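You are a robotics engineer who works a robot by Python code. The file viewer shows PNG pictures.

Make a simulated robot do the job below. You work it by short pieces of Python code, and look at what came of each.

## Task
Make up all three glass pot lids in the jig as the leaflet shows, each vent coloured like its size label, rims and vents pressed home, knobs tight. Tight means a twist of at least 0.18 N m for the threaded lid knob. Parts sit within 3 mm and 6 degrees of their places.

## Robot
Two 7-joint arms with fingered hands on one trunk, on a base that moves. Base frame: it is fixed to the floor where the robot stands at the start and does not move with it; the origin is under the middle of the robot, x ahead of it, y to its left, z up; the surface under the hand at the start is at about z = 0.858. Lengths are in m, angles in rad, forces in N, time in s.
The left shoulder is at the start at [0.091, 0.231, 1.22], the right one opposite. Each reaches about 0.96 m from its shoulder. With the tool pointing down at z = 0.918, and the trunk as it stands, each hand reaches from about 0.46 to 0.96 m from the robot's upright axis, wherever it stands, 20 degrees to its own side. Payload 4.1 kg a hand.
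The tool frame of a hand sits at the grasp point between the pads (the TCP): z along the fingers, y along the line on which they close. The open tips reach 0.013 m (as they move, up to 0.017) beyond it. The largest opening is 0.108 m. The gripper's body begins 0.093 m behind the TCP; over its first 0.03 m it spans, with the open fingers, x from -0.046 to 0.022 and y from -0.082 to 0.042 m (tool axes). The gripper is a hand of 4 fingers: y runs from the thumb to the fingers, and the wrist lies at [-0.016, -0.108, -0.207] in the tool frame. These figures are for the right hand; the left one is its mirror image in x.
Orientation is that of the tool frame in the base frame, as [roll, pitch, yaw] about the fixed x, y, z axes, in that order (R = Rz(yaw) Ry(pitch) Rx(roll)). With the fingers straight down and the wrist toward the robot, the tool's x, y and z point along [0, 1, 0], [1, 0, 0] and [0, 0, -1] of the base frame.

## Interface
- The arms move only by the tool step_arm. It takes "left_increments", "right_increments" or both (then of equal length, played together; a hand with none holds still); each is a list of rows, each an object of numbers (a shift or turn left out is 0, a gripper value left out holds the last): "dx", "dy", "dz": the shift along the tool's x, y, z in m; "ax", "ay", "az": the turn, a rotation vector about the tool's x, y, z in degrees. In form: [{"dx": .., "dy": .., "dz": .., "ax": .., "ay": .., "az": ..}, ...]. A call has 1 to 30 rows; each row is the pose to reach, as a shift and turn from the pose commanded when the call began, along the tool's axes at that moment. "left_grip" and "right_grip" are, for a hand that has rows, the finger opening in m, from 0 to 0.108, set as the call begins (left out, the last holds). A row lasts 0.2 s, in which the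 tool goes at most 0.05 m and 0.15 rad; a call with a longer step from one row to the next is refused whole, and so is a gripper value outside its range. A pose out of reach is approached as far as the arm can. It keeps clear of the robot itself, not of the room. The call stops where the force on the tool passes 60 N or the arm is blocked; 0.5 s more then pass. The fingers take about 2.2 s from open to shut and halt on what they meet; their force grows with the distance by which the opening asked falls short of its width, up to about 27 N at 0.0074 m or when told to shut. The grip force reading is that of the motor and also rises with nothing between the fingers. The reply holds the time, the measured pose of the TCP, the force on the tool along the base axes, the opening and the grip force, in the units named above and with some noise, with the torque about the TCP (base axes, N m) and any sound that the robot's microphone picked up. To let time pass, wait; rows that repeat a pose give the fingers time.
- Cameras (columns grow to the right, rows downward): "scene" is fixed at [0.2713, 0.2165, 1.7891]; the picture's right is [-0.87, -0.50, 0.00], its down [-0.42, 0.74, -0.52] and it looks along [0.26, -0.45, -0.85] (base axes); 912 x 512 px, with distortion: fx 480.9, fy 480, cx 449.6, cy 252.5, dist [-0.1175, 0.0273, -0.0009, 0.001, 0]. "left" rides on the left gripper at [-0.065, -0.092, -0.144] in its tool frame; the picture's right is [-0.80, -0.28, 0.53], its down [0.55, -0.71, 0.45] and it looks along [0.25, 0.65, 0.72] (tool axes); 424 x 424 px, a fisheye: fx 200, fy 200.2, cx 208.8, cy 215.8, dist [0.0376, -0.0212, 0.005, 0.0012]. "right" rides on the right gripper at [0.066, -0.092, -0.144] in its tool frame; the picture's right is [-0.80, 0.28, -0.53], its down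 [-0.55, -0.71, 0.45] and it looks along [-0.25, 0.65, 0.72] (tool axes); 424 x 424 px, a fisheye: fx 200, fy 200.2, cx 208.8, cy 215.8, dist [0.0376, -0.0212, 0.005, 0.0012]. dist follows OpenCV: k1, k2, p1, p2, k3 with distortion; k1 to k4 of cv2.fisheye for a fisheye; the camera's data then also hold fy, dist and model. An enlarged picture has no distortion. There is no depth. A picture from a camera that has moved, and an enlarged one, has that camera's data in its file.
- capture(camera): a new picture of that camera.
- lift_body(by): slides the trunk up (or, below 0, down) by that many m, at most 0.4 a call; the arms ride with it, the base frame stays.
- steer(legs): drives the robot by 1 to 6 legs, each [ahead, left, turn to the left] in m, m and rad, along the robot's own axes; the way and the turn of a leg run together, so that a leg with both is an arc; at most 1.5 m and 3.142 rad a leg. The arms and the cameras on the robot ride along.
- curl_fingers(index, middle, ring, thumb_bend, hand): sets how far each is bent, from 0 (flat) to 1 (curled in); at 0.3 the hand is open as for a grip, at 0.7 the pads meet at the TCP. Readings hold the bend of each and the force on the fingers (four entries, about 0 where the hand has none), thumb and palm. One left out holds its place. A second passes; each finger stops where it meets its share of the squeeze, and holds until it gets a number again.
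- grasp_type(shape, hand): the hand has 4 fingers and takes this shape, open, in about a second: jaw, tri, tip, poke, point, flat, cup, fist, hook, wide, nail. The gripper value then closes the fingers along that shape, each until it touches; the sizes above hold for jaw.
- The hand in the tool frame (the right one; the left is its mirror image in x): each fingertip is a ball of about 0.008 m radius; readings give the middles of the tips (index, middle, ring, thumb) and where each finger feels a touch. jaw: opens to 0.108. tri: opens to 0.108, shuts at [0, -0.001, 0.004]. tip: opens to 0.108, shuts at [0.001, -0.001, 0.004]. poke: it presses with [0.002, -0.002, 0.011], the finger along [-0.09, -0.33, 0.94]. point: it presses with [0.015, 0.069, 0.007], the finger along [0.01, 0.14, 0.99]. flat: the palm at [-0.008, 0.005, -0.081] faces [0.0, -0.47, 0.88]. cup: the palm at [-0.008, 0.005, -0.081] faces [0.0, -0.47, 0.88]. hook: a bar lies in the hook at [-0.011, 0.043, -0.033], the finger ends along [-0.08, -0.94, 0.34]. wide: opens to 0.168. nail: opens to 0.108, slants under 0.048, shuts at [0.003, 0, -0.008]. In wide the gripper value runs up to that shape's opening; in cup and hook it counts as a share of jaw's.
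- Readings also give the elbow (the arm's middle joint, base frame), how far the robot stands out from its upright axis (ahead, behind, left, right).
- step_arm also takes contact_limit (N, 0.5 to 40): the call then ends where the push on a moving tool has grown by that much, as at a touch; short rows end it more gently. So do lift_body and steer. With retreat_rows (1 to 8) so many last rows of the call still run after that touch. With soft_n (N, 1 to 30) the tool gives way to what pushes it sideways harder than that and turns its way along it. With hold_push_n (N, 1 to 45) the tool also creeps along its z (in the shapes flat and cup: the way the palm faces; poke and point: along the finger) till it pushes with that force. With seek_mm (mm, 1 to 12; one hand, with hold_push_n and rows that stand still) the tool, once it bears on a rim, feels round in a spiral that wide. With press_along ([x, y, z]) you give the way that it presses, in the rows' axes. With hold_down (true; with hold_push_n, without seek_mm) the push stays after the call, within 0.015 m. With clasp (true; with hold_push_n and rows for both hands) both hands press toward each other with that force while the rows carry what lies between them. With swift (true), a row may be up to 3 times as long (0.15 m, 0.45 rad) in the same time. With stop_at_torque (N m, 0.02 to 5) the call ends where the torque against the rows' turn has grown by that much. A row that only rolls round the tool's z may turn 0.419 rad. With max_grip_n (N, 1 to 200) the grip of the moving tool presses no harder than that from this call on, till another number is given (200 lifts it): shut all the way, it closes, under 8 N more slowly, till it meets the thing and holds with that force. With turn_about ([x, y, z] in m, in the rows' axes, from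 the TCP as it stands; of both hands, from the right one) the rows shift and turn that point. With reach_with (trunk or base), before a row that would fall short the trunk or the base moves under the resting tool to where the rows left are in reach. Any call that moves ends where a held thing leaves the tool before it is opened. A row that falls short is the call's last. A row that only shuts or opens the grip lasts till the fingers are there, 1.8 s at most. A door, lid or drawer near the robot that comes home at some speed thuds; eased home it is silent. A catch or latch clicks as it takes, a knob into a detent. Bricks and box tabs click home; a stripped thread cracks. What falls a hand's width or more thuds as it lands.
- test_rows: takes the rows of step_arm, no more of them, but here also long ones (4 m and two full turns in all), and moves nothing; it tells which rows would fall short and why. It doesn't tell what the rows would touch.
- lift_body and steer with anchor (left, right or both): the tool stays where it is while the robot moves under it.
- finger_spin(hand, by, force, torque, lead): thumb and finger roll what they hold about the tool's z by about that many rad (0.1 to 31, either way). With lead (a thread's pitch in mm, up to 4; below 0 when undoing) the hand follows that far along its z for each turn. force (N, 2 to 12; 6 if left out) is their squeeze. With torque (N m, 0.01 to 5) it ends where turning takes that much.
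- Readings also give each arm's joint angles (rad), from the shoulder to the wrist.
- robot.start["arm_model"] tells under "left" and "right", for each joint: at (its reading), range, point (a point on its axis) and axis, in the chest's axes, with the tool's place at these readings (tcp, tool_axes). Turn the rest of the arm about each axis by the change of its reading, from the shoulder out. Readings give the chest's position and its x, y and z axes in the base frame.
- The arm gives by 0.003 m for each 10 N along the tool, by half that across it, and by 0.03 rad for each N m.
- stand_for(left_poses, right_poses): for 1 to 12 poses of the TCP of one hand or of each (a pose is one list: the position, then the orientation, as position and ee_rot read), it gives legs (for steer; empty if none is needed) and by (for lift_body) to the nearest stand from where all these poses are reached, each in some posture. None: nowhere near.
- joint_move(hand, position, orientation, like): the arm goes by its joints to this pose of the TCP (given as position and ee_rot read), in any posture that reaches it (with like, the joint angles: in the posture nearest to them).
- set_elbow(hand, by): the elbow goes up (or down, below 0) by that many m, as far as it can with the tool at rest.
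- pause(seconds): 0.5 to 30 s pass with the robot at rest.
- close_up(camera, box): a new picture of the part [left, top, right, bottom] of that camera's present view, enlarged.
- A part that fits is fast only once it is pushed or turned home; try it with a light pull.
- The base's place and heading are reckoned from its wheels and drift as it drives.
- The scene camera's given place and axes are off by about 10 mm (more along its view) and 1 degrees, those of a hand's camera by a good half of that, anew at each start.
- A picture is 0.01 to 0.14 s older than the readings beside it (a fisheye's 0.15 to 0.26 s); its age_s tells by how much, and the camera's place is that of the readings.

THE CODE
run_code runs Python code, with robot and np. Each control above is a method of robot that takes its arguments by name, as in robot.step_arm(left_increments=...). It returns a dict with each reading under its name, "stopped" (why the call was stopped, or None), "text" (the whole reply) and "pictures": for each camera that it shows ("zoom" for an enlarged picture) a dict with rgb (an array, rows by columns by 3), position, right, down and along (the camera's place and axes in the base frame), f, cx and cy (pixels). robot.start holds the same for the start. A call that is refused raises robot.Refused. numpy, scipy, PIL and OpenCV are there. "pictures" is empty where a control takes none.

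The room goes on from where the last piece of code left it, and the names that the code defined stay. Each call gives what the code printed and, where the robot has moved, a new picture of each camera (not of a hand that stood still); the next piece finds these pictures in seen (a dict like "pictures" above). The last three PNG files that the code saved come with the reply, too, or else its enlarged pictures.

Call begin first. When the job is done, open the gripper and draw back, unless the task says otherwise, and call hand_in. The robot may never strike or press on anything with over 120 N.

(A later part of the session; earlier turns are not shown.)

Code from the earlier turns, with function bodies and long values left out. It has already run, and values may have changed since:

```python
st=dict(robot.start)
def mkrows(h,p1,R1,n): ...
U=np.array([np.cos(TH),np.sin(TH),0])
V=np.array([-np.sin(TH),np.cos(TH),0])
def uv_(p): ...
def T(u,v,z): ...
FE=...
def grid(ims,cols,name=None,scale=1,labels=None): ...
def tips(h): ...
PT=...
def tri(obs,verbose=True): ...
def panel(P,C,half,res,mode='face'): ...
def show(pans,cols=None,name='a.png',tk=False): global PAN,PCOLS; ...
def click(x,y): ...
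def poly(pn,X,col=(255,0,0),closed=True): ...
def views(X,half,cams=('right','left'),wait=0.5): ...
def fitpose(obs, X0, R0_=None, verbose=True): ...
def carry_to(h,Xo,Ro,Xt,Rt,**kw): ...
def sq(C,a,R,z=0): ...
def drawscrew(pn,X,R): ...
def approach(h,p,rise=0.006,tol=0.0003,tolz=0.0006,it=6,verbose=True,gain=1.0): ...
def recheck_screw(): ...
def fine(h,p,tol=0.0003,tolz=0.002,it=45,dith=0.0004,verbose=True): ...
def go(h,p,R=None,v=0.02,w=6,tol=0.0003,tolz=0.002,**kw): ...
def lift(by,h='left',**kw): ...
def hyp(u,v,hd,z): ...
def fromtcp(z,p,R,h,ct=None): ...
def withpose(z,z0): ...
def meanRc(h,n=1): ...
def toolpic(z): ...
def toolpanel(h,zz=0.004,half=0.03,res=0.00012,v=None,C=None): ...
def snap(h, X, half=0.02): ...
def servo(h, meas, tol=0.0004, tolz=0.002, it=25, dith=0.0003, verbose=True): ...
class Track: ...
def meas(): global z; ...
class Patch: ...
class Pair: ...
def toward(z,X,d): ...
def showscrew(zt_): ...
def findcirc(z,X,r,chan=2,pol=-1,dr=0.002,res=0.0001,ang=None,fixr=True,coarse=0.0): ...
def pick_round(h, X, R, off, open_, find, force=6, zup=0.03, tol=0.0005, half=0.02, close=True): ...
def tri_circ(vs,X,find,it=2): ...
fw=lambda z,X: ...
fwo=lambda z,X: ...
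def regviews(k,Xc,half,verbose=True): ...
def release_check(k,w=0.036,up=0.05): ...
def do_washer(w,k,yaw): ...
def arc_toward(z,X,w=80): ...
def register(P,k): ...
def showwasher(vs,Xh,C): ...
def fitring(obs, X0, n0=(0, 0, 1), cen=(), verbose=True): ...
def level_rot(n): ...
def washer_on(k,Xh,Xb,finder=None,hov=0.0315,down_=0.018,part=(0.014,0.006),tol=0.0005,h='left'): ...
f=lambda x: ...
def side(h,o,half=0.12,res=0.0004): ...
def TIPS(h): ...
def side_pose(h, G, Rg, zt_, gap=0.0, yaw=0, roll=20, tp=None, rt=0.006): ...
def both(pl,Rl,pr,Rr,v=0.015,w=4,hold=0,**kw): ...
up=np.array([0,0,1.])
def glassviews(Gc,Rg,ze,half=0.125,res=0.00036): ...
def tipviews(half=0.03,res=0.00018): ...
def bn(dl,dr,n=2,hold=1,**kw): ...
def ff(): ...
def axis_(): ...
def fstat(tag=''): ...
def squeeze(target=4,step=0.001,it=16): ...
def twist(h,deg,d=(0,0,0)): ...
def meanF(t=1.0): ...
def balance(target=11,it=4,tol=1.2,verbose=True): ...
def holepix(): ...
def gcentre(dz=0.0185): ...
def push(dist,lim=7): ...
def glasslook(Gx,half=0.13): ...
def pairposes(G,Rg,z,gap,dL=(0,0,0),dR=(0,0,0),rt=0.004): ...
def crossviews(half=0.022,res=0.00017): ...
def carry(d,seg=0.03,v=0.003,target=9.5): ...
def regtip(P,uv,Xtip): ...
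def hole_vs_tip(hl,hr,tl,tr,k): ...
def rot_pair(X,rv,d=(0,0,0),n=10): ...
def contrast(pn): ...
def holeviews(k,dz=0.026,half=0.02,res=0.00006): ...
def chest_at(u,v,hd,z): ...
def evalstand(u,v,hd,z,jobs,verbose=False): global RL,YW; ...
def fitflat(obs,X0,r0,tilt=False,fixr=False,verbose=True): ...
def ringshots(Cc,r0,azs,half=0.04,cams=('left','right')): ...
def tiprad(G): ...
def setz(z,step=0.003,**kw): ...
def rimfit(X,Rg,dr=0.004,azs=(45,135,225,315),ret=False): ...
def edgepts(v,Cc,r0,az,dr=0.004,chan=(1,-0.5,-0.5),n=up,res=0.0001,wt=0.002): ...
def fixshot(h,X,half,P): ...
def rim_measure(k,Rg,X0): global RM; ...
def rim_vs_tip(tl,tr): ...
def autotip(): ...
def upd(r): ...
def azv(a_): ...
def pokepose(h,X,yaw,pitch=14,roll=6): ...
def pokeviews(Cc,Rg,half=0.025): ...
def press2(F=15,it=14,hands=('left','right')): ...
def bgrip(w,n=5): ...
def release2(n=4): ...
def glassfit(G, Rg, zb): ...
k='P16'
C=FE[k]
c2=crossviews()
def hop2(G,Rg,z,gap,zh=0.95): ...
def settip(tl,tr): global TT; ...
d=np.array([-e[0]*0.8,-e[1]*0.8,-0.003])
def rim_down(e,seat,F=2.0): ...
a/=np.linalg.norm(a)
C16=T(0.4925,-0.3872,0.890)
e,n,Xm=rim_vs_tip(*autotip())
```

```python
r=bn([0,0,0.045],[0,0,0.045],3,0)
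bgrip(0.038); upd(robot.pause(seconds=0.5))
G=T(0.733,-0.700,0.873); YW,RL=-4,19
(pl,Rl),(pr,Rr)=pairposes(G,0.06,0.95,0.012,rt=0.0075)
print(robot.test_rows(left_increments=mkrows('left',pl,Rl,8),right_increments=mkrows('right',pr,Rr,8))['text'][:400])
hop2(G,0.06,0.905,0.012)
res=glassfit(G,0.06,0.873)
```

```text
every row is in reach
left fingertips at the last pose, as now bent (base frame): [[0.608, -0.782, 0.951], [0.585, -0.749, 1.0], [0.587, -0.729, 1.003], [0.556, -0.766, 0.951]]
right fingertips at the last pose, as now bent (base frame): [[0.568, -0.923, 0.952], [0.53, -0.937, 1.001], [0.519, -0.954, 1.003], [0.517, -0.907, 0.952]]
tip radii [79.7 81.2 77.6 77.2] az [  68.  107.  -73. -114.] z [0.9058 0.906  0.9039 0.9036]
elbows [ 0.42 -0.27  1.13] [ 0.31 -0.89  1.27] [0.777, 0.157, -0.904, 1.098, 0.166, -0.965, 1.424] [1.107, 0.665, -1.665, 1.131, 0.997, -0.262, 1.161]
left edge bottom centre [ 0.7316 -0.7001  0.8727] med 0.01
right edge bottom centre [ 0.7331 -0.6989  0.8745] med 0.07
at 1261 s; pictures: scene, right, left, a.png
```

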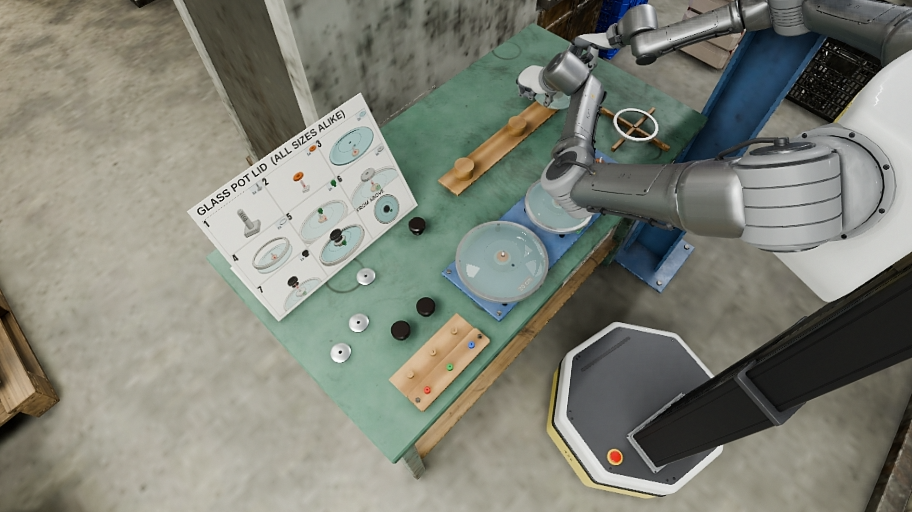

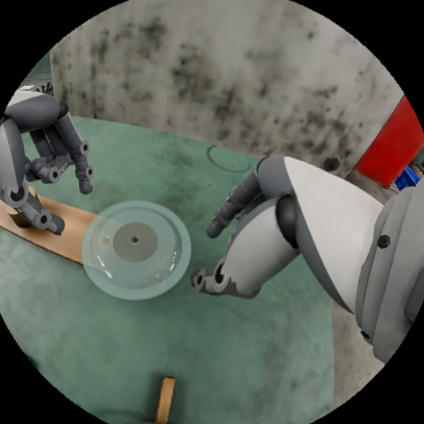

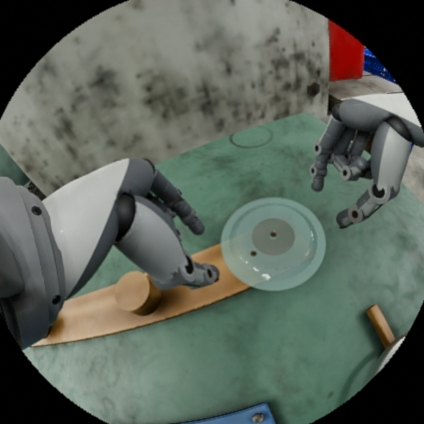

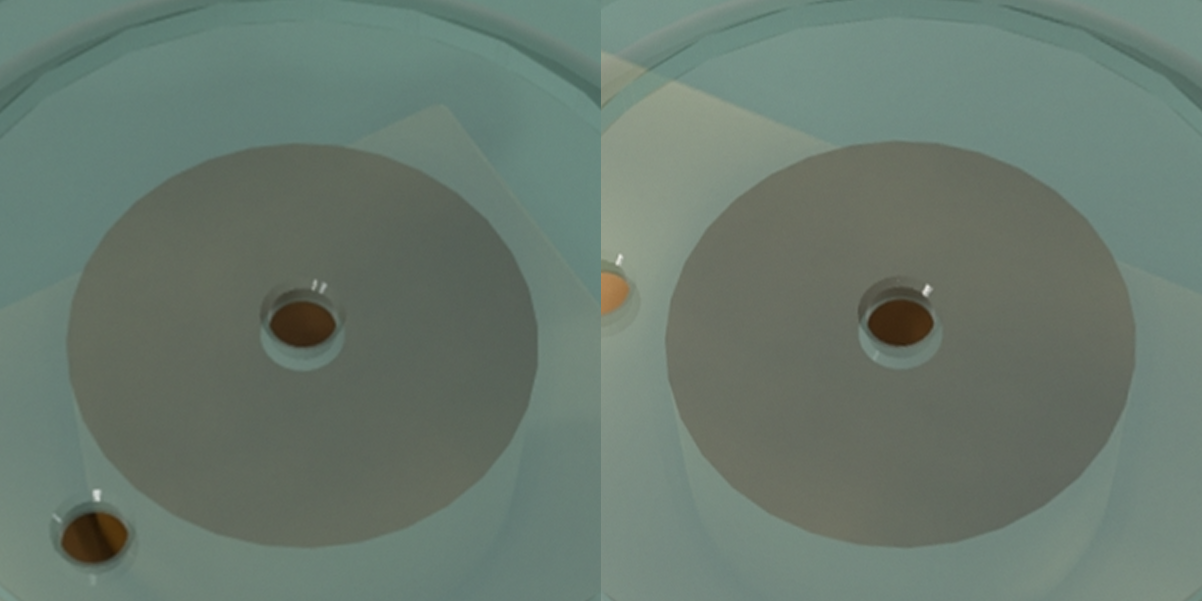

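```python
G=(res['left']+res['right'])/2; PT['g12']=G.copy()
(pl,Rl),(pr,Rr)=pairposes(G,0.06,0.885,-0.010,rt=0.0075)
print(robot.test_rows(left_increments=mkrows('left',pl,Rl,8),right_increments=mkrows('right',pr,Rr,8))['text'][:200])
(pl,Rl),(pr,Rr)=pairposes(G,0.06,0.885,0.006,rt=0.0075)
r=both(pl,Rl,pr,Rr,v=0.006,w=4,hold=1); tiprad(G)
r=setz(0.8695,step=0.002,contact_limit=2.0); tiprad(G)
a,dd=axis_(); a[2]=0; a/=np.linalg.norm(a); bn(-a*0.005,a*0.005,3,1); setz(0.8695); tiprad(G)
squeeze(1.8); balance(4.5,tol=0.7); tiprad(G)
r=bn([0,0,0.008],[0,0,0.008],5,1); balance(4.5,tol=0.7); tiprad(G)
c1=crossviews(); show(c1,4)
```

```text
every row is in reach
left fingertips at the last pose, as now bent (base frame): [[0.602, -0.803, 0.886], [0.579, -0.769, 0.935], [0.581, -0.749, 0.937], [0.55, -0.787, 0.886]]
right fingertips at th
tip radii [72.4 71.4 74.9 75.4] az [  63.  107.  -73. -115.] z [0.8853 0.8848 0.8829 0.883 ]
tip radii [71.7 72.  74.4 74.4] az [  64.  108.  -73. -115.] z [0.8711 0.8706 0.8708 0.8709]
tip radii [67.5 67.3 69.9 70.6] az [  62.  109.  -72. -117.] z [0.8698 0.8693 0.8706 0.8707]
0 sep 123.3 ff [0.  0.2 0.1 0. ] FL [-0.2  0.3 -0.1] FR [-0.1  0.2  0. ] z [0.8701 0.8696 0.8695 0.8694]
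1 sep 124.1 ff [0.1 0.4 0.  0. ] FL [ 0.1  0.3 -0.2] FR [ 0.3 -0.2 -0.3] z [0.8713 0.8719 0.8706 0.8705]
2 sep 122.1 ff [0.  0.4 0.  0.3] FL [0.2 0.5 0. ] FR [-0.3 -0.4 -0.2] z [0.8698 0.87   0.8718 0.8717]
3 sep 119.2 ff [0.  1.4 0.  1.1] FL [ 0.4  1.4 -0.5] FR [ 0.1 -0.5 -0.2] z [0.8702 0.8694 0.8712 0.8714]
4 sep 117.6 ff [0.  2.  0.  2.2] FL [-0.   1.7 -0.2] FR [-0.4 -2.2 -0.1] z [0.8692 0.8692 0.871  0.8704]
5 sep 115.9 ff [0.1 3.  0.2 2.6] FL [ 0.2  2.9 -0.4] FR [ 0.1 -2.6 -0.5] z [0.8698 0.8684 0.8704 0.8704]
6 sep 114.8 ff [0.4 3.  0.7 2.6] FL [-0.1  4.2 -0.3] FR [-0.6 -4.  -0.4] z [0.87   0.8697 0.8699 0.8696]
7 sep 113.8 ff [0.3 4.3 1.2 3.7] FL [-0.1  5.1 -0.2] FR [ 0.2 -5.2 -0.6] z [0.8702 0.8699 0.8716 0.8714]
  axial 4.9 lateral 0.2 weight L 0.6 R 0.3 ff [0.9 3.7 1.  3.6] z [0.8702 0.8696 0.8718 0.8724]
tip radii [62.8 61.8 63.4 64.8] az [  60.  112.  -71. -120.] z [0.8702 0.8696 0.8718 0.8724]
  axial 4.9 lateral 0.2 weight L 0.5 R -0.3 ff [1.9 2.7 1.6 3. ] z [0.8777 0.8772 0.8796 0.8802]
tip radii [62.9 60.2 63.8 61.7] az [  58.  110.  -72. -116.] z [0.8777 0.8772 0.8796 0.8802]
at 1277 s; pictures: scene, right, left, a.png
```

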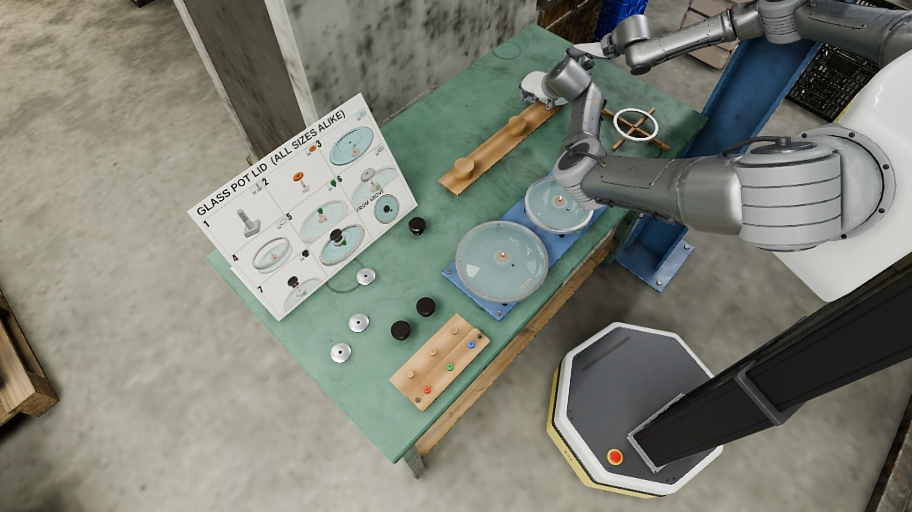

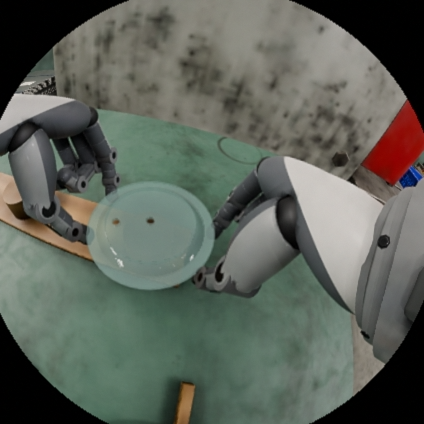

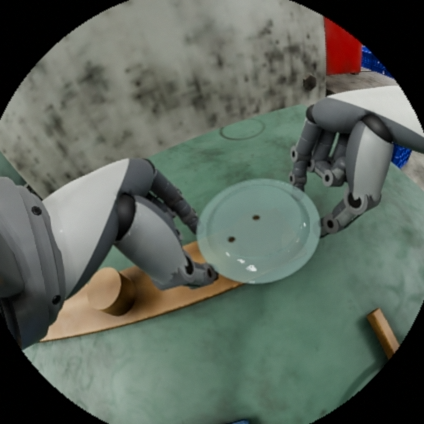

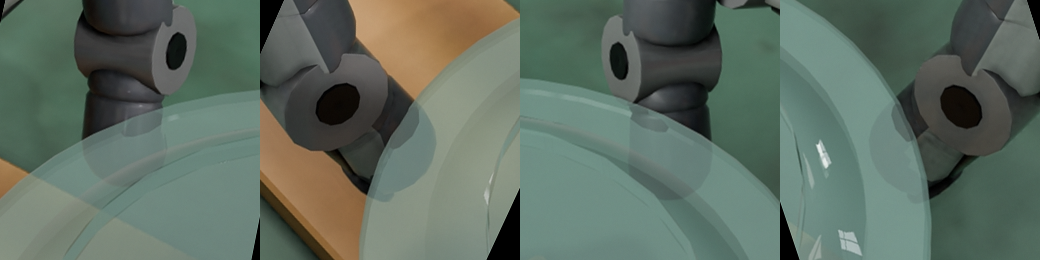

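```python
carry([0,0,0.053],seg=0.06,v=0.004,target=5); setz(0.931)
k='P12'; C=FE[k]
dd=C-gcentre(); dd[2]=0
carry(dd,seg=0.05,v=0.004,target=5); setz(0.93); tiprad(C)
rot_pair(gcentre(0),[0,0,5],n=6); balance(5,it=3,tol=0.8)
dd=C-gcentre(); dd[2]=-0.022; bn(dd,dd,6,1); tiprad(C); print(ff())
c2=crossviews(); grid([p['im'] for p in c1+c2],4,'b.png')
vs=holeviews(k,0.032,0.025,0.000075)
```

```text
0 [1.6 1.3 1.7 0.4]Traceback (most recent call last):
  File "code161", line 1, in <module>
    carry([0,0,0.053],seg=0.06,v=0.004,target=5); setz(0.931)
    ~~~~~^^^^^^^^^^^^^^^^^^^^^^^^^^^^^^^^^^^^^^^
  File "code107", line 9, in carry
    assert ff().min()>0.8,'grip fading'
           ^^^^^^^^^^^^^^
AssertionError: grip fading
at 1280 s; pictures: scene, right, left
```

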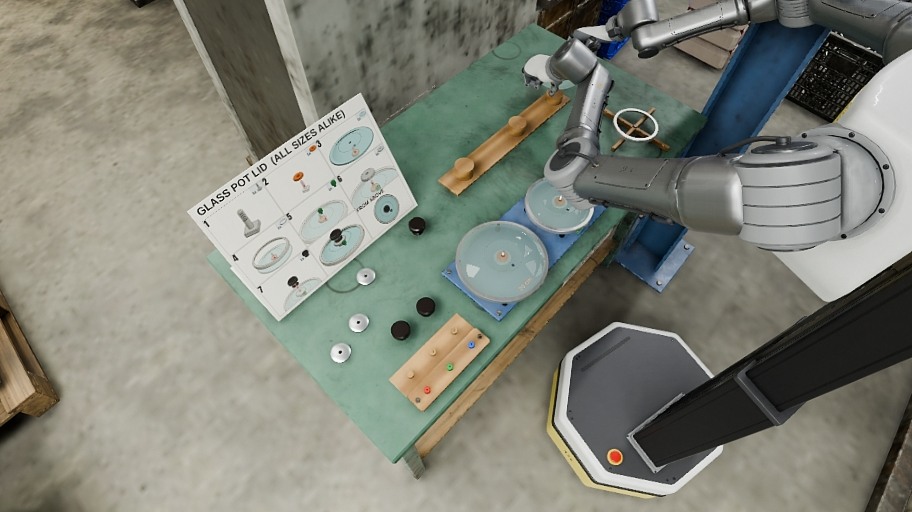

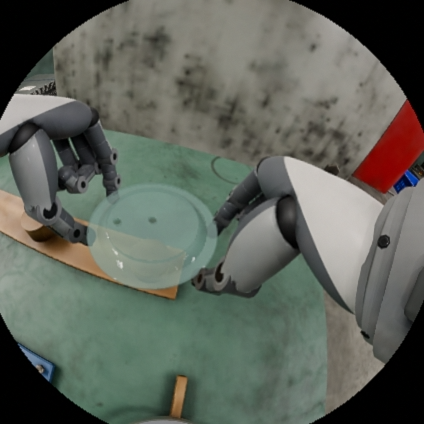

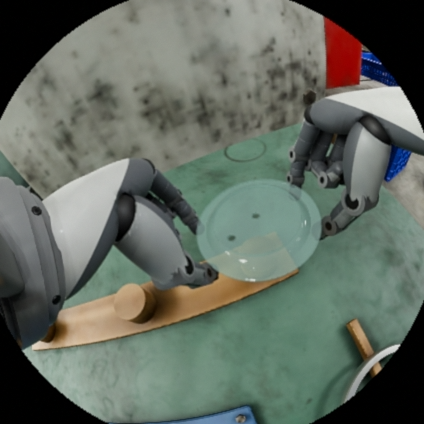

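```python
a,dd=axis_(); a[2]=0; a/=np.linalg.norm(a); bn(-a*0.0015,a*0.0015,1,1); print(ff())
balance(7,it=4,tol=0.7); tiprad(gcentre(0))
c2=crossviews(); grid([p['im'] for p in c1+c2],4,'b.png')
```

```text
[1.3 2.4 2.3 1.1]
  axial 3.3 lateral 0.5 weight L 0.8 R 0.3 ff [1.  2.1 2.4 0.9] z [0.929  0.9296 0.9311 0.9317]
  axial 5.1 lateral 1.0 weight L 0.8 R 0.2 ff [1.9 3.6 3.2 1.5] z [0.9296 0.9297 0.9321 0.9324]
  axial 5.5 lateral 0.4 weight L 0.5 R 0.4 ff [2.5 3.2 3.4 1.6] z [0.9297 0.9297 0.9319 0.9318]
  axial 5.9 lateral -0.3 weight L 0.7 R 0.6 ff [3.6 1.5 3.  2.4] z [0.931  0.931  0.9314 0.9313]
tip radii [59.2 59.3 61.3 59. ] az [  62.  111.  -68. -121.] z [0.931  0.931  0.9314 0.9313]
at 1287 s; pictures: scene, right, b.png
```

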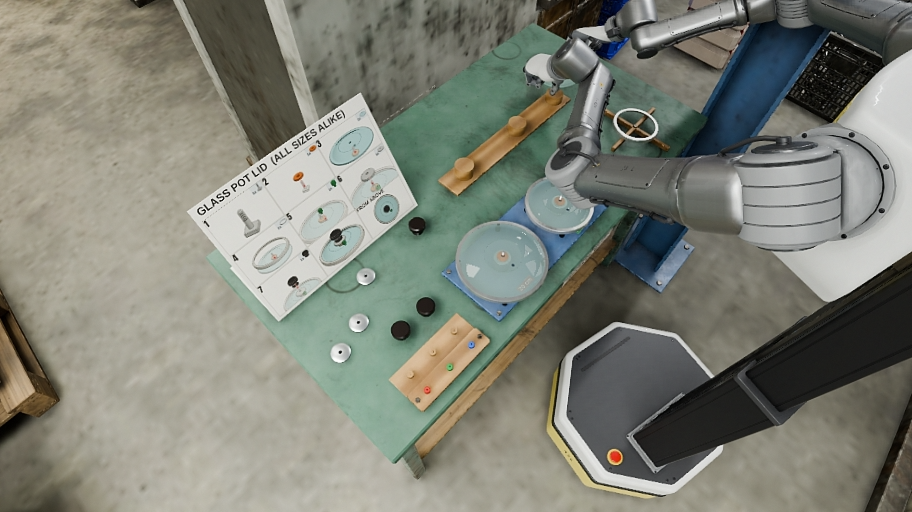

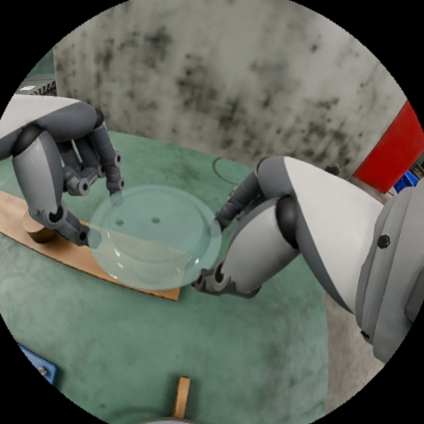

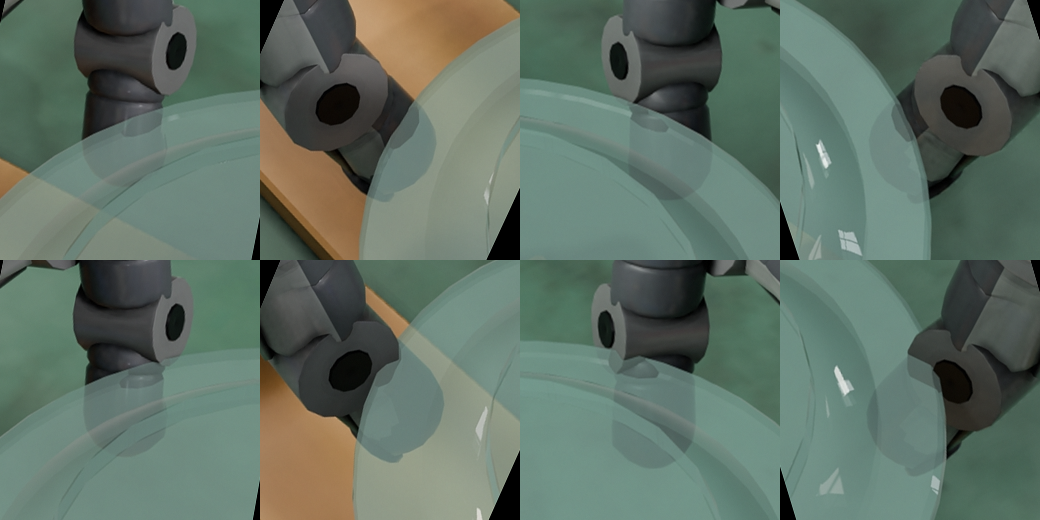

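```python
def carry2(d,seg=0.05,v=0.006,lo=4.2,hi=6.5):
    d=np.array(d,float); n=int(np.ceil(np.linalg.norm(d)/seg))
    for i in range(n):
        a,_=axis_(); a[2]=0; a/=np.linalg.norm(a); f=ff(); s=(f.sum()/2)*0.95
        c=np.clip(((lo+hi)/2-s)*0.0004,-0.001,0.0015) if not lo<s<hi else 0
        if s<3.2: bn(-a*c,a*c,1,0); c=0.0003
        t=np.cross(up,a); la=((f[1]+f[2])-(f[0]+f[3]))/4; ct=np.clip(la*0.0004,-0.0006,0.0006)
        dz=(tips('left')[[0,3],2].mean()-tips('right')[[0,3],2].mean())*0.3
        r=bn(d/n-a*c+t*ct-dz*up/2,d/n+a*c-t*ct+dz*up/2,max(2,int(np.ceil(np.linalg.norm(d/n)/v))),0)
        print(i,ff(),np.r_[tips('left')[[0,3],2],tips('right')[[0,3],2]].round(4))
        if r['stopped'] or ff().sum()<2: return r
k='P12'; C=FE[k]
dd=C-gcentre(); dd[2]=0
carry2(dd,seg=0.04); tiprad(C)
c2=crossviews(); grid([p['im'] for p in c1+c2],4,'b.png')
X=gcentre(0.022); vs=[snap(h,X,0.07) for h in ('left','right')]; show([panel(v,X,0.07,0.00021) for v in vs])
```

```text
0 [2.6 1.6 3.  1.7] [0.9327 0.9328 0.9323 0.9322]
1 [1.7 2.5 3.4 0.8] [0.9304 0.9303 0.9328 0.9327]
2 [2.5 2.2 2.6 2.4] [0.9316 0.933  0.9333 0.9332]
3 [2.7 1.3 1.7 2.3] [0.9314 0.9328 0.9327 0.9326]
4 [2.6 2.6 3.7 2.9] [0.9323 0.9336 0.9309 0.9331]
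5 [2.  2.9 4.1 2.2] [0.9311 0.9325 0.9314 0.9335]
6 [3.1 1.3 2.1 3.5] [0.9306 0.9321 0.9314 0.9336]
tip radii [60.3 59.8 56.7 55.7] az [  60.  113.  -67. -122.] z [0.9306 0.9321 0.9314 0.9336]
at 1302 s; pictures: scene, right, left, b.png, a.png
```

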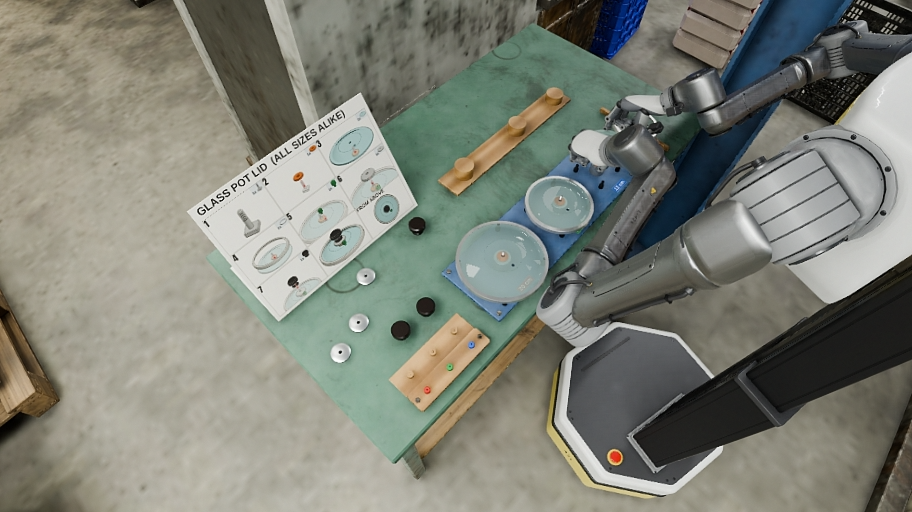

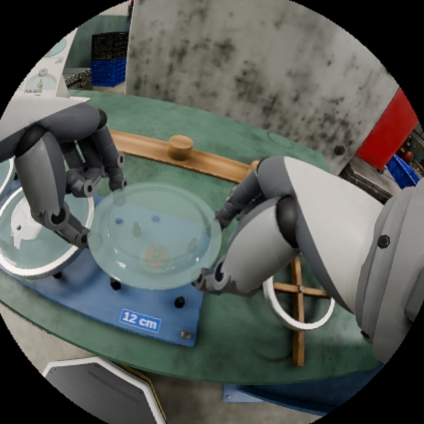

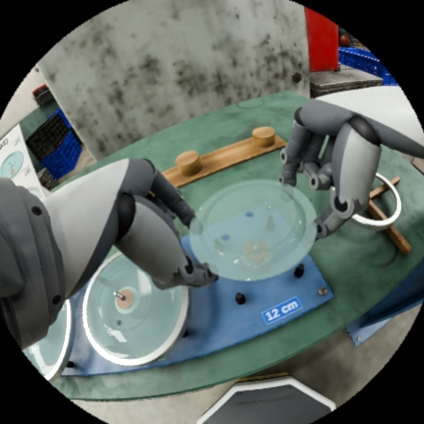

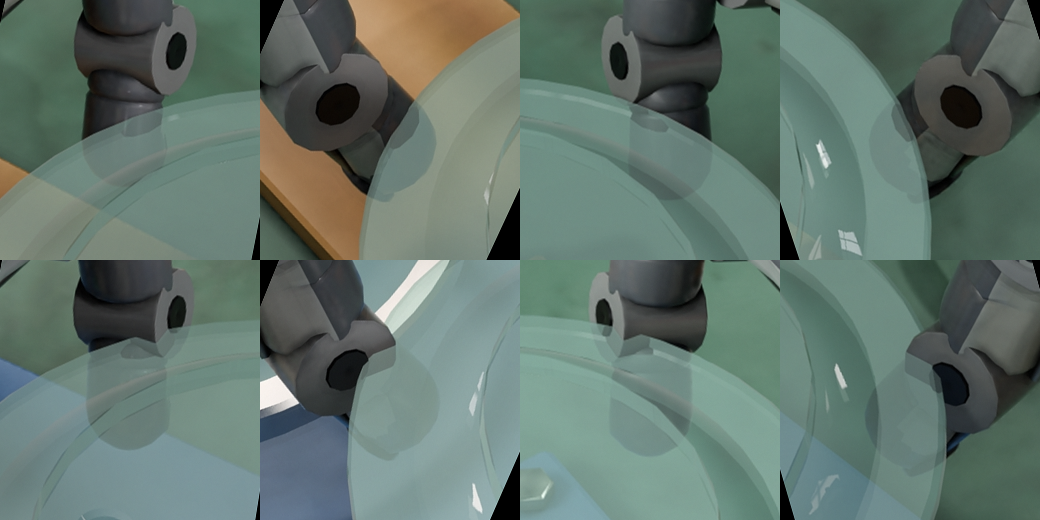

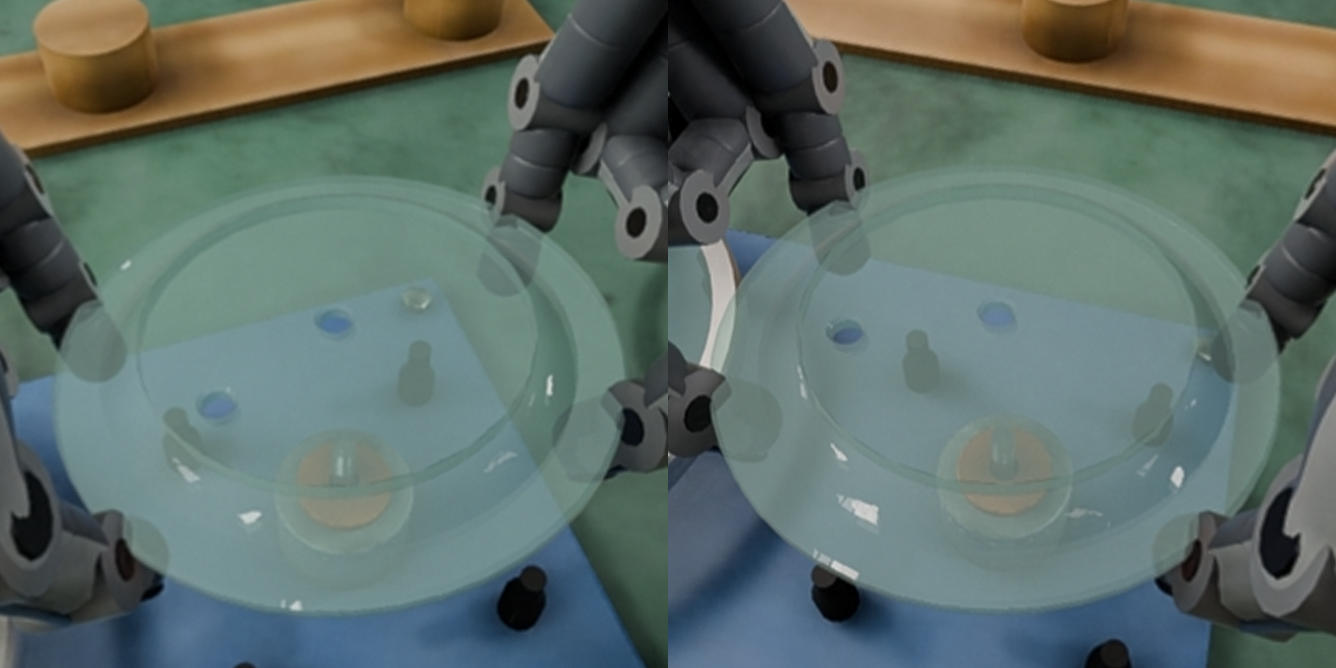

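```python
ob=[]
for c in [(200,587),(340,614),(480,582),(600,462),(830,560),(990,610),(1140,575),(1260,470)]: ob.append((click(*c),0.06,0))
for c in [(200,208),(340,176),(460,198),(590,290),(900,182),(1000,167),(1130,192),(1230,265)]: ob.append((click(*c),0.06,0.004))
Xg,n=fitring(ob,gcentre(0.014))
for it in range(2):
    ob=[]
    for v in vs:
        e=uv_(v['position']-Xg); ca=np.degrees(np.arctan2(e[1],e[0]))
        for az,dz in ((np.arange(ca-20,ca+21,5)+(35 if v is vs[0] else -35),0),(np.arange(ca+150,ca+200,5) if v is vs[1] else np.arange(ca+165,ca+215,5),0.004)):
            for p,q_ in edgepts(v,Xg+dz*n,0.06,az,0.002,chan=(-1,0,0),n=n): ob.append(((v,p),0.06,dz))
    Xg,n=fitring(ob,Xg,n)
print(uv_(Xg-gcentre(0)))
H=tri([click(334,319),click(996,313)]); Hv=tri([click(217,402),click(845,330)]); print(uv_(H-Xg),uv_(Hv-H))
```

```text
centre [ 0.4959 -0.5557  0.9441] normal [0.1271 0.0171 0.9917] tilt 7.4 res [-0.42  1.13  2.07  1.57 -0.71 -0.22 -1.37 -0.32 -1.04  0.16 -1.09  0.6  -0.17  0.62  0.68 -0.76]
centre [ 0.4942 -0.556   0.946 ] normal [0.136  0.0387 0.9899] tilt 8.1 res [ 0.01  0.2   0.48  0.65  0.61 -0.33 -0.18  0.04  0.26 -0.31 -0.19  0.04  0.08  0.12 -0.05  0.18  0.7   0.7   0.58  0.33  0.29  0.16  0.06 -0.62]
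centre [ 0.4931 -0.5573  0.9476] normal [0.1469 0.0196 0.989 ] tilt 8.5 res [ 0.06  0.06  0.15  0.23  0.12  0.22  0.22  0.24 -1.2  -0.41 -0.11 -0.04  0.13  0.38  0.2   0.42  0.73  0.83  0.92  0.45  0.34  0.22 -0.01 -0.66]
[-0.0002 -0.001   0.0157]
tri [ 0.4916 -0.5557  0.9622] miss mm [0.66, 0.66]
tri [ 0.4791 -0.5284  0.9636] miss mm [0.7, 0.7]
[-0.0015  0.0016  0.0146] [-0.0125  0.0273  0.0014]
at 1302 s; pictures: none, as the robot has not moved
```

```python
pans=[]
for v,hc in zip(vs,(click(334,319),click(996,313))):
    X_,n_=gcentre(0.017),np.array([0.07,-0.015,1.]); n_/=np.linalg.norm(n_)
    e=uv_(v['position']-X_); ca=np.degrees(np.arctan2(e[1],e[0]))
    cl=[(200,587),(340,614),(480,582),(600,462),(56,425)] if v is vs[0] else [(830,560),(990,610),(1140,575),(1260,470)]
    cf=[(200,208),(340,176),(460,198),(590,290)] if v is vs[0] else [(900,182),(1000,167),(1130,192),(1230,265)]
    ob=[(click(*c),0.06,0) for c in cl]+[(click(*c),0.06,0.004) for c in cf]
    X_,n_=fitring(ob,X_,n_,cen=[(hc,0.0112)])
    pn=panel(v,X,0.07,0.00021)
    def ring(Xc,n,r):
        a=np.cross(n,U); a/=np.linalg.norm(a); b=np.cross(n,a); t=np.linspace(0,2*np.pi,100)[:,None]; return Xc+r*(np.cos(t)*a+np.sin(t)*b)
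    poly(pn,ring(X_,n_,0.06)); poly(pn,ring(X_+0.004*n_,n_,0.06),(255,255,0)); poly(pn,ring(X_+0.0112*n_,n_,0.041),(0,0,255)); pans.append(pn)
grid([p['im'] for p in pans],2,'b.png')
```

```text
centre [ 0.4945 -0.5571  0.9442] normal [ 0.1167 -0.0109  0.9931] tilt 6.7 res [-0.29  0.15  0.18 -0.49  0.34 -0.51  1.05 -0.22  0.08  0.01  0.19 -0.07]
centre [ 0.4971 -0.5546  0.9424] normal [0.1113 0.0339 0.9932] tilt 6.7 res [-0.52  0.46 -0.13  1.15 -0.18  0.13  0.12 -0.52 -0.12 -0.32 -0.1 ]
at 1302 s; pictures: b.png
```

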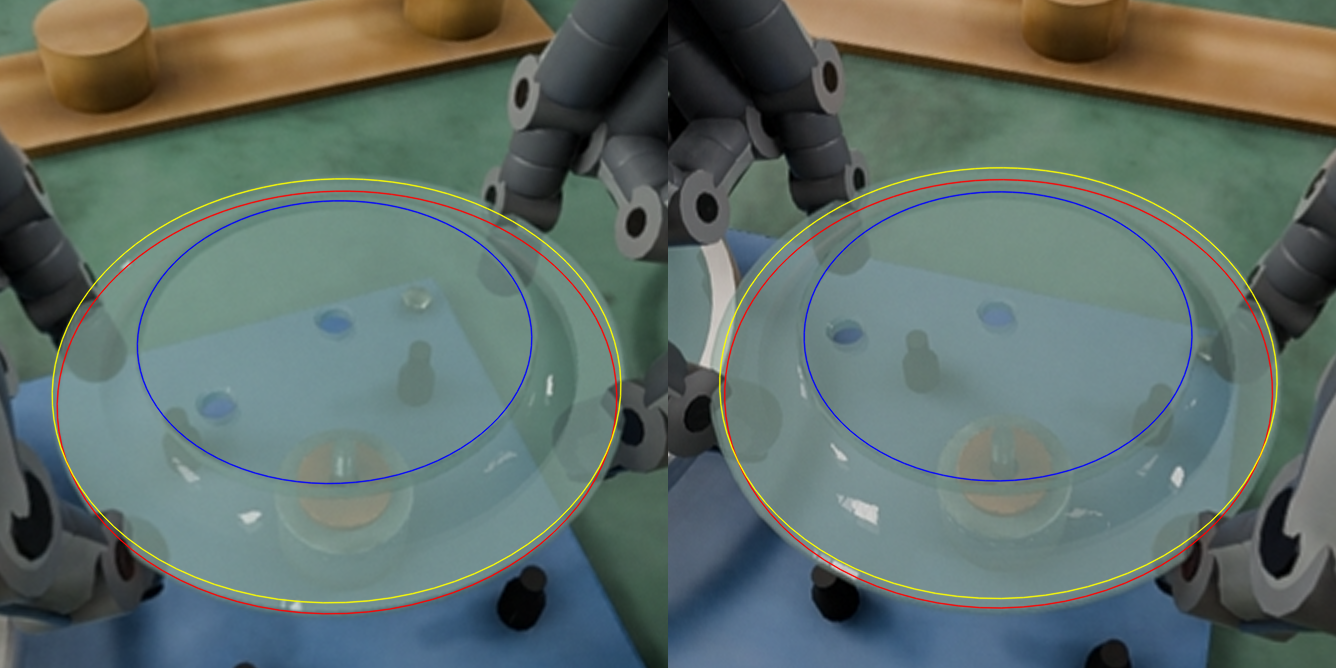

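```python
Xg=gcentre(0.026); rv=np.degrees(np.cross(np.array([0,0,1.])+0.115*U+0.012*V,up))+np.array([0,0,3.0])
d=C-T(0.4925,-0.556,0); d[2]=-0.025
rot_pair(Xg,rv,d=d,n=8); balance(5,it=2,tol=0.9); tiprad(C)
vs=holeviews(k,0.032,0.025,0.000075)
```

```text
[2.1 3.2 3.6 2.8]
  axial 5.1 lateral 0.4 weight L 0.4 R 0.5 ff [2.2 3.2 3.6 3.1] z [0.9115 0.9077 0.91   0.9064]
tip radii [61.4 55.6 59.3 55.2] az [  57.  112.  -61. -115.] z [0.9115 0.9077 0.91   0.9064]
at 1305 s; pictures: scene, right, left, a.png
```

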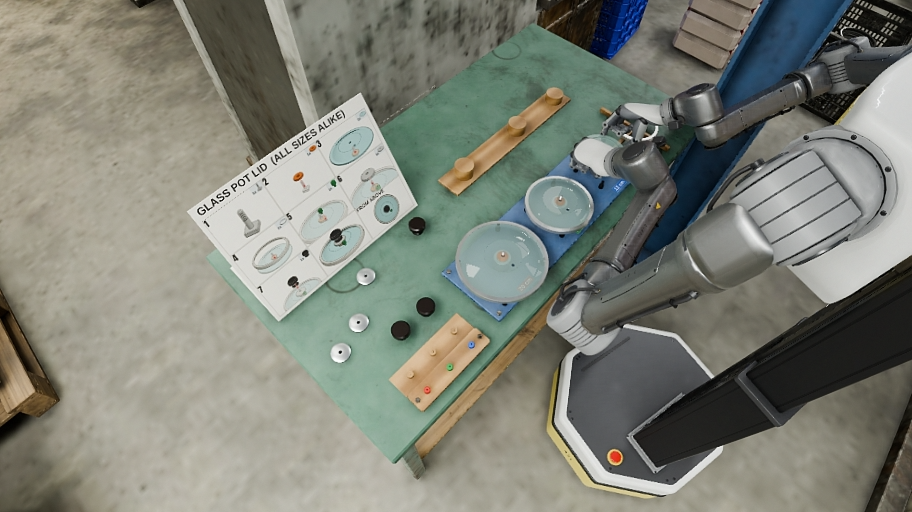

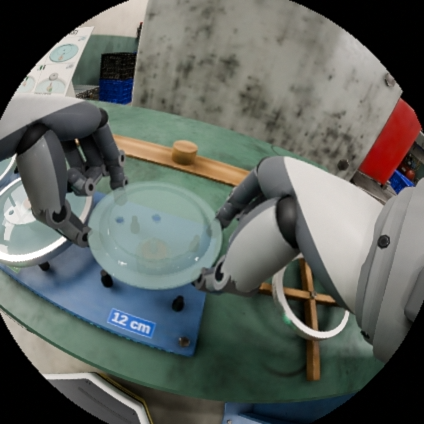

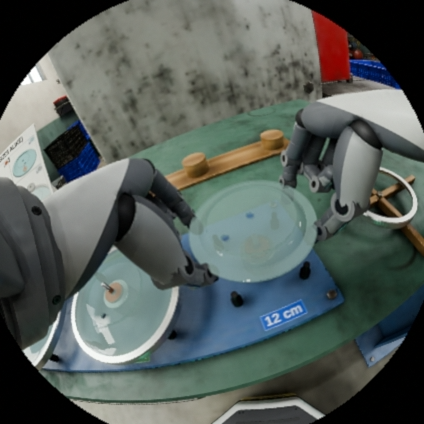

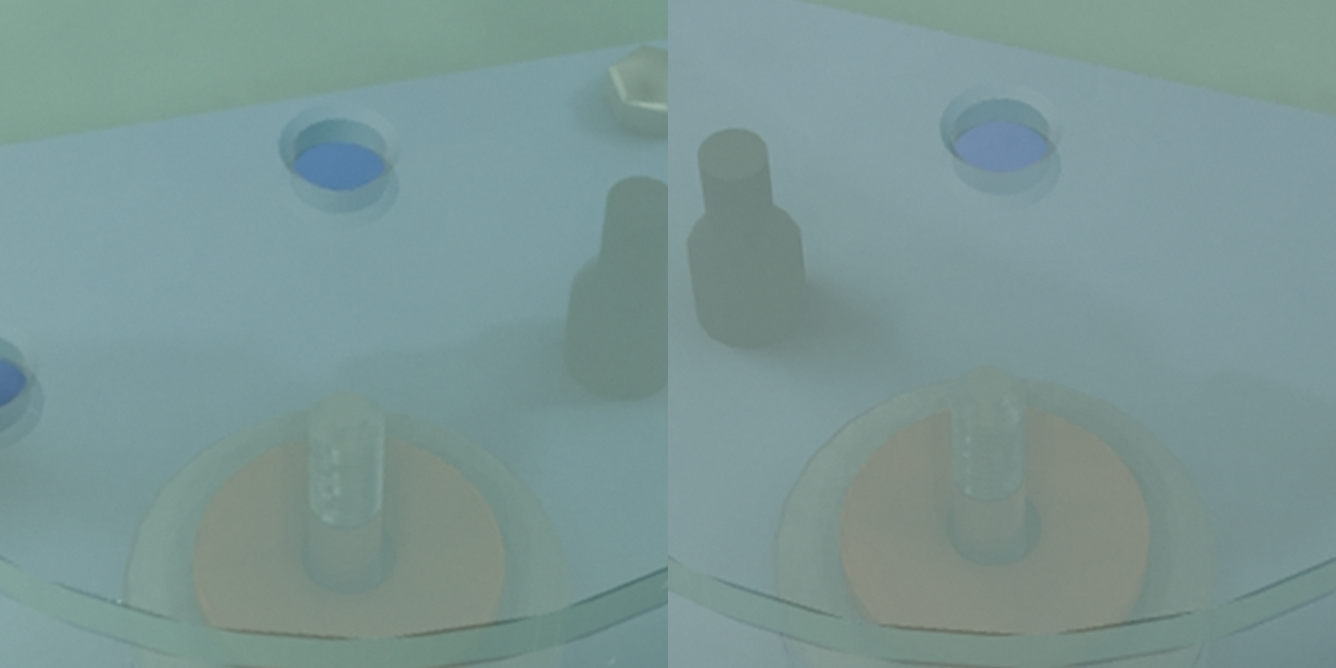

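```python
e=hole_vs_tip((339,150),(1001,130),(346,410),(989,385),k)[0]
d=np.array([-e[0],-e[1],0.0075-e[2]]); r=bn(d,d,7,1,contact_limit=3); print(ff()); tiprad(C)
vs=holeviews(k)
```

```text
tri [ 0.496  -0.5582  0.9358] miss mm [0.13, 0.13]
hole - tip [ 2.95 -0.08 25.95]
[3.8 3.8 3.8 2.9]
tip radii [61.2 57.7 59.1 57.8] az [  59.  112.  -65. -117.] z [0.8921 0.8872 0.8902 0.8866]
at 1308 s; pictures: scene, right, left, a.png
```

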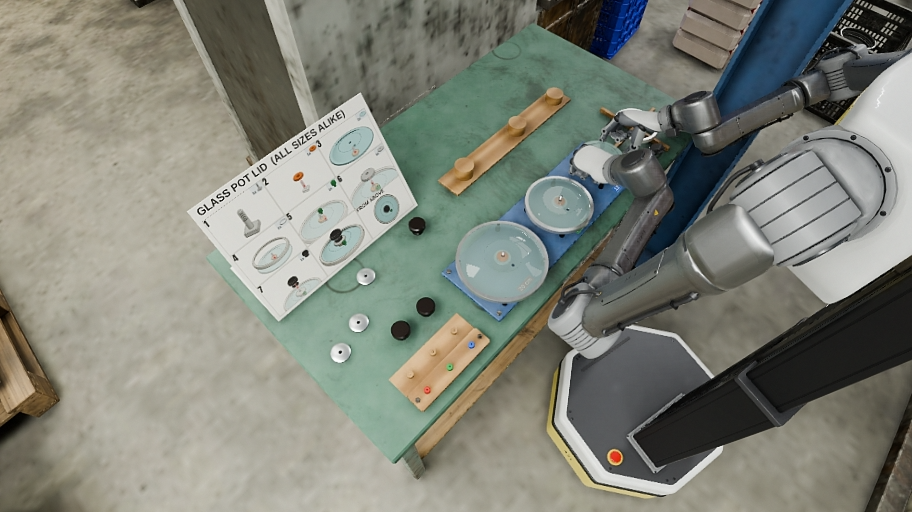

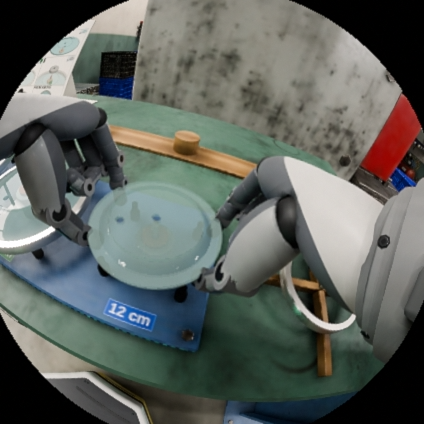

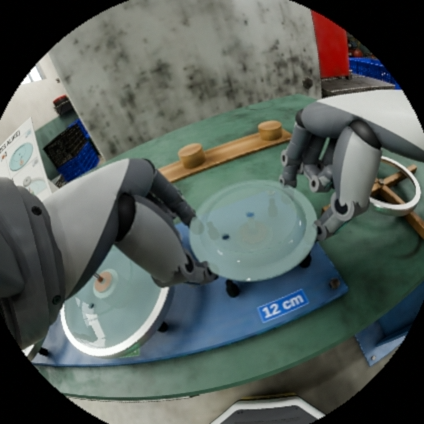

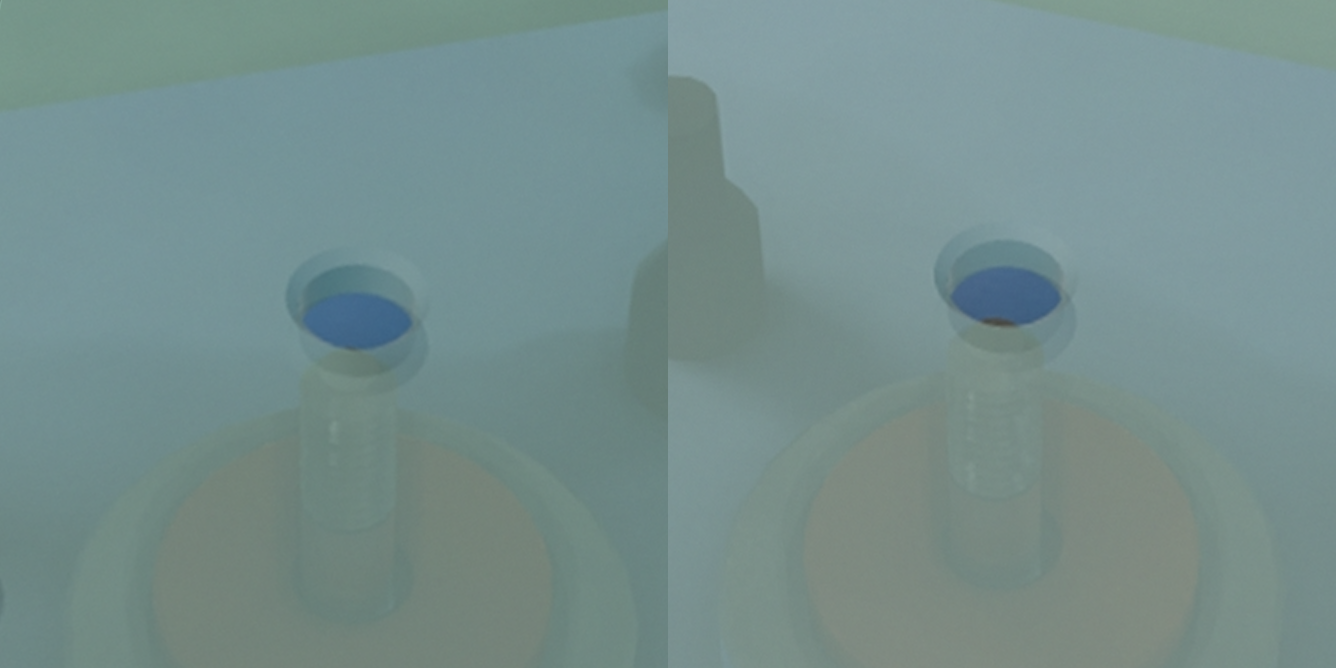

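```python
e=hole_vs_tip((357,298),(1006,273),(350,367),(997,338),k)[0]
d=np.array([-e[0]*0.8,-e[1]*0.8,-0.007]); r=bn(d,d,5,0,contact_limit=2.5)
if not r['stopped']:
    dz=0.8722-min(tips('left')[3,2],tips('right')[3,2]); r=bn([0,0,dz],[0,0,dz],6,1,contact_limit=2.5)
balance(5,it=1); tiprad(C); print(st['right_finger forces'],st['left_finger forces'])
vs=holeviews(k,0.015,0.025,0.000075)
```

```text
tri [ 0.4934 -0.5586  0.9155] miss mm [0.04, 0.04]
hole - tip [ 0.31 -0.47  5.59]
stopped in row 7 (right hand): the force on the tool changed by as much as was asked; the commanded pose now lies on the row's line, as far along as the tool got
  axial 2.8 lateral 0.3 weight L 0.6 R 0.7 ff [2.7 2.5 2.7 1.9] z [0.8799 0.876  0.8749 0.8713]
tip radii [59.4 57.7 59.2 58.7] az [  60.  113.  -66. -118.] z [0.8799 0.876  0.8749 0.8713]
[2.7, 0.0, 0.0, 0.0, 1.9, 0.0] [2.7, 0.0, 0.1, 0.1, 2.5, 0.0]
at 1314 s; pictures: scene, right, left, a.png
```

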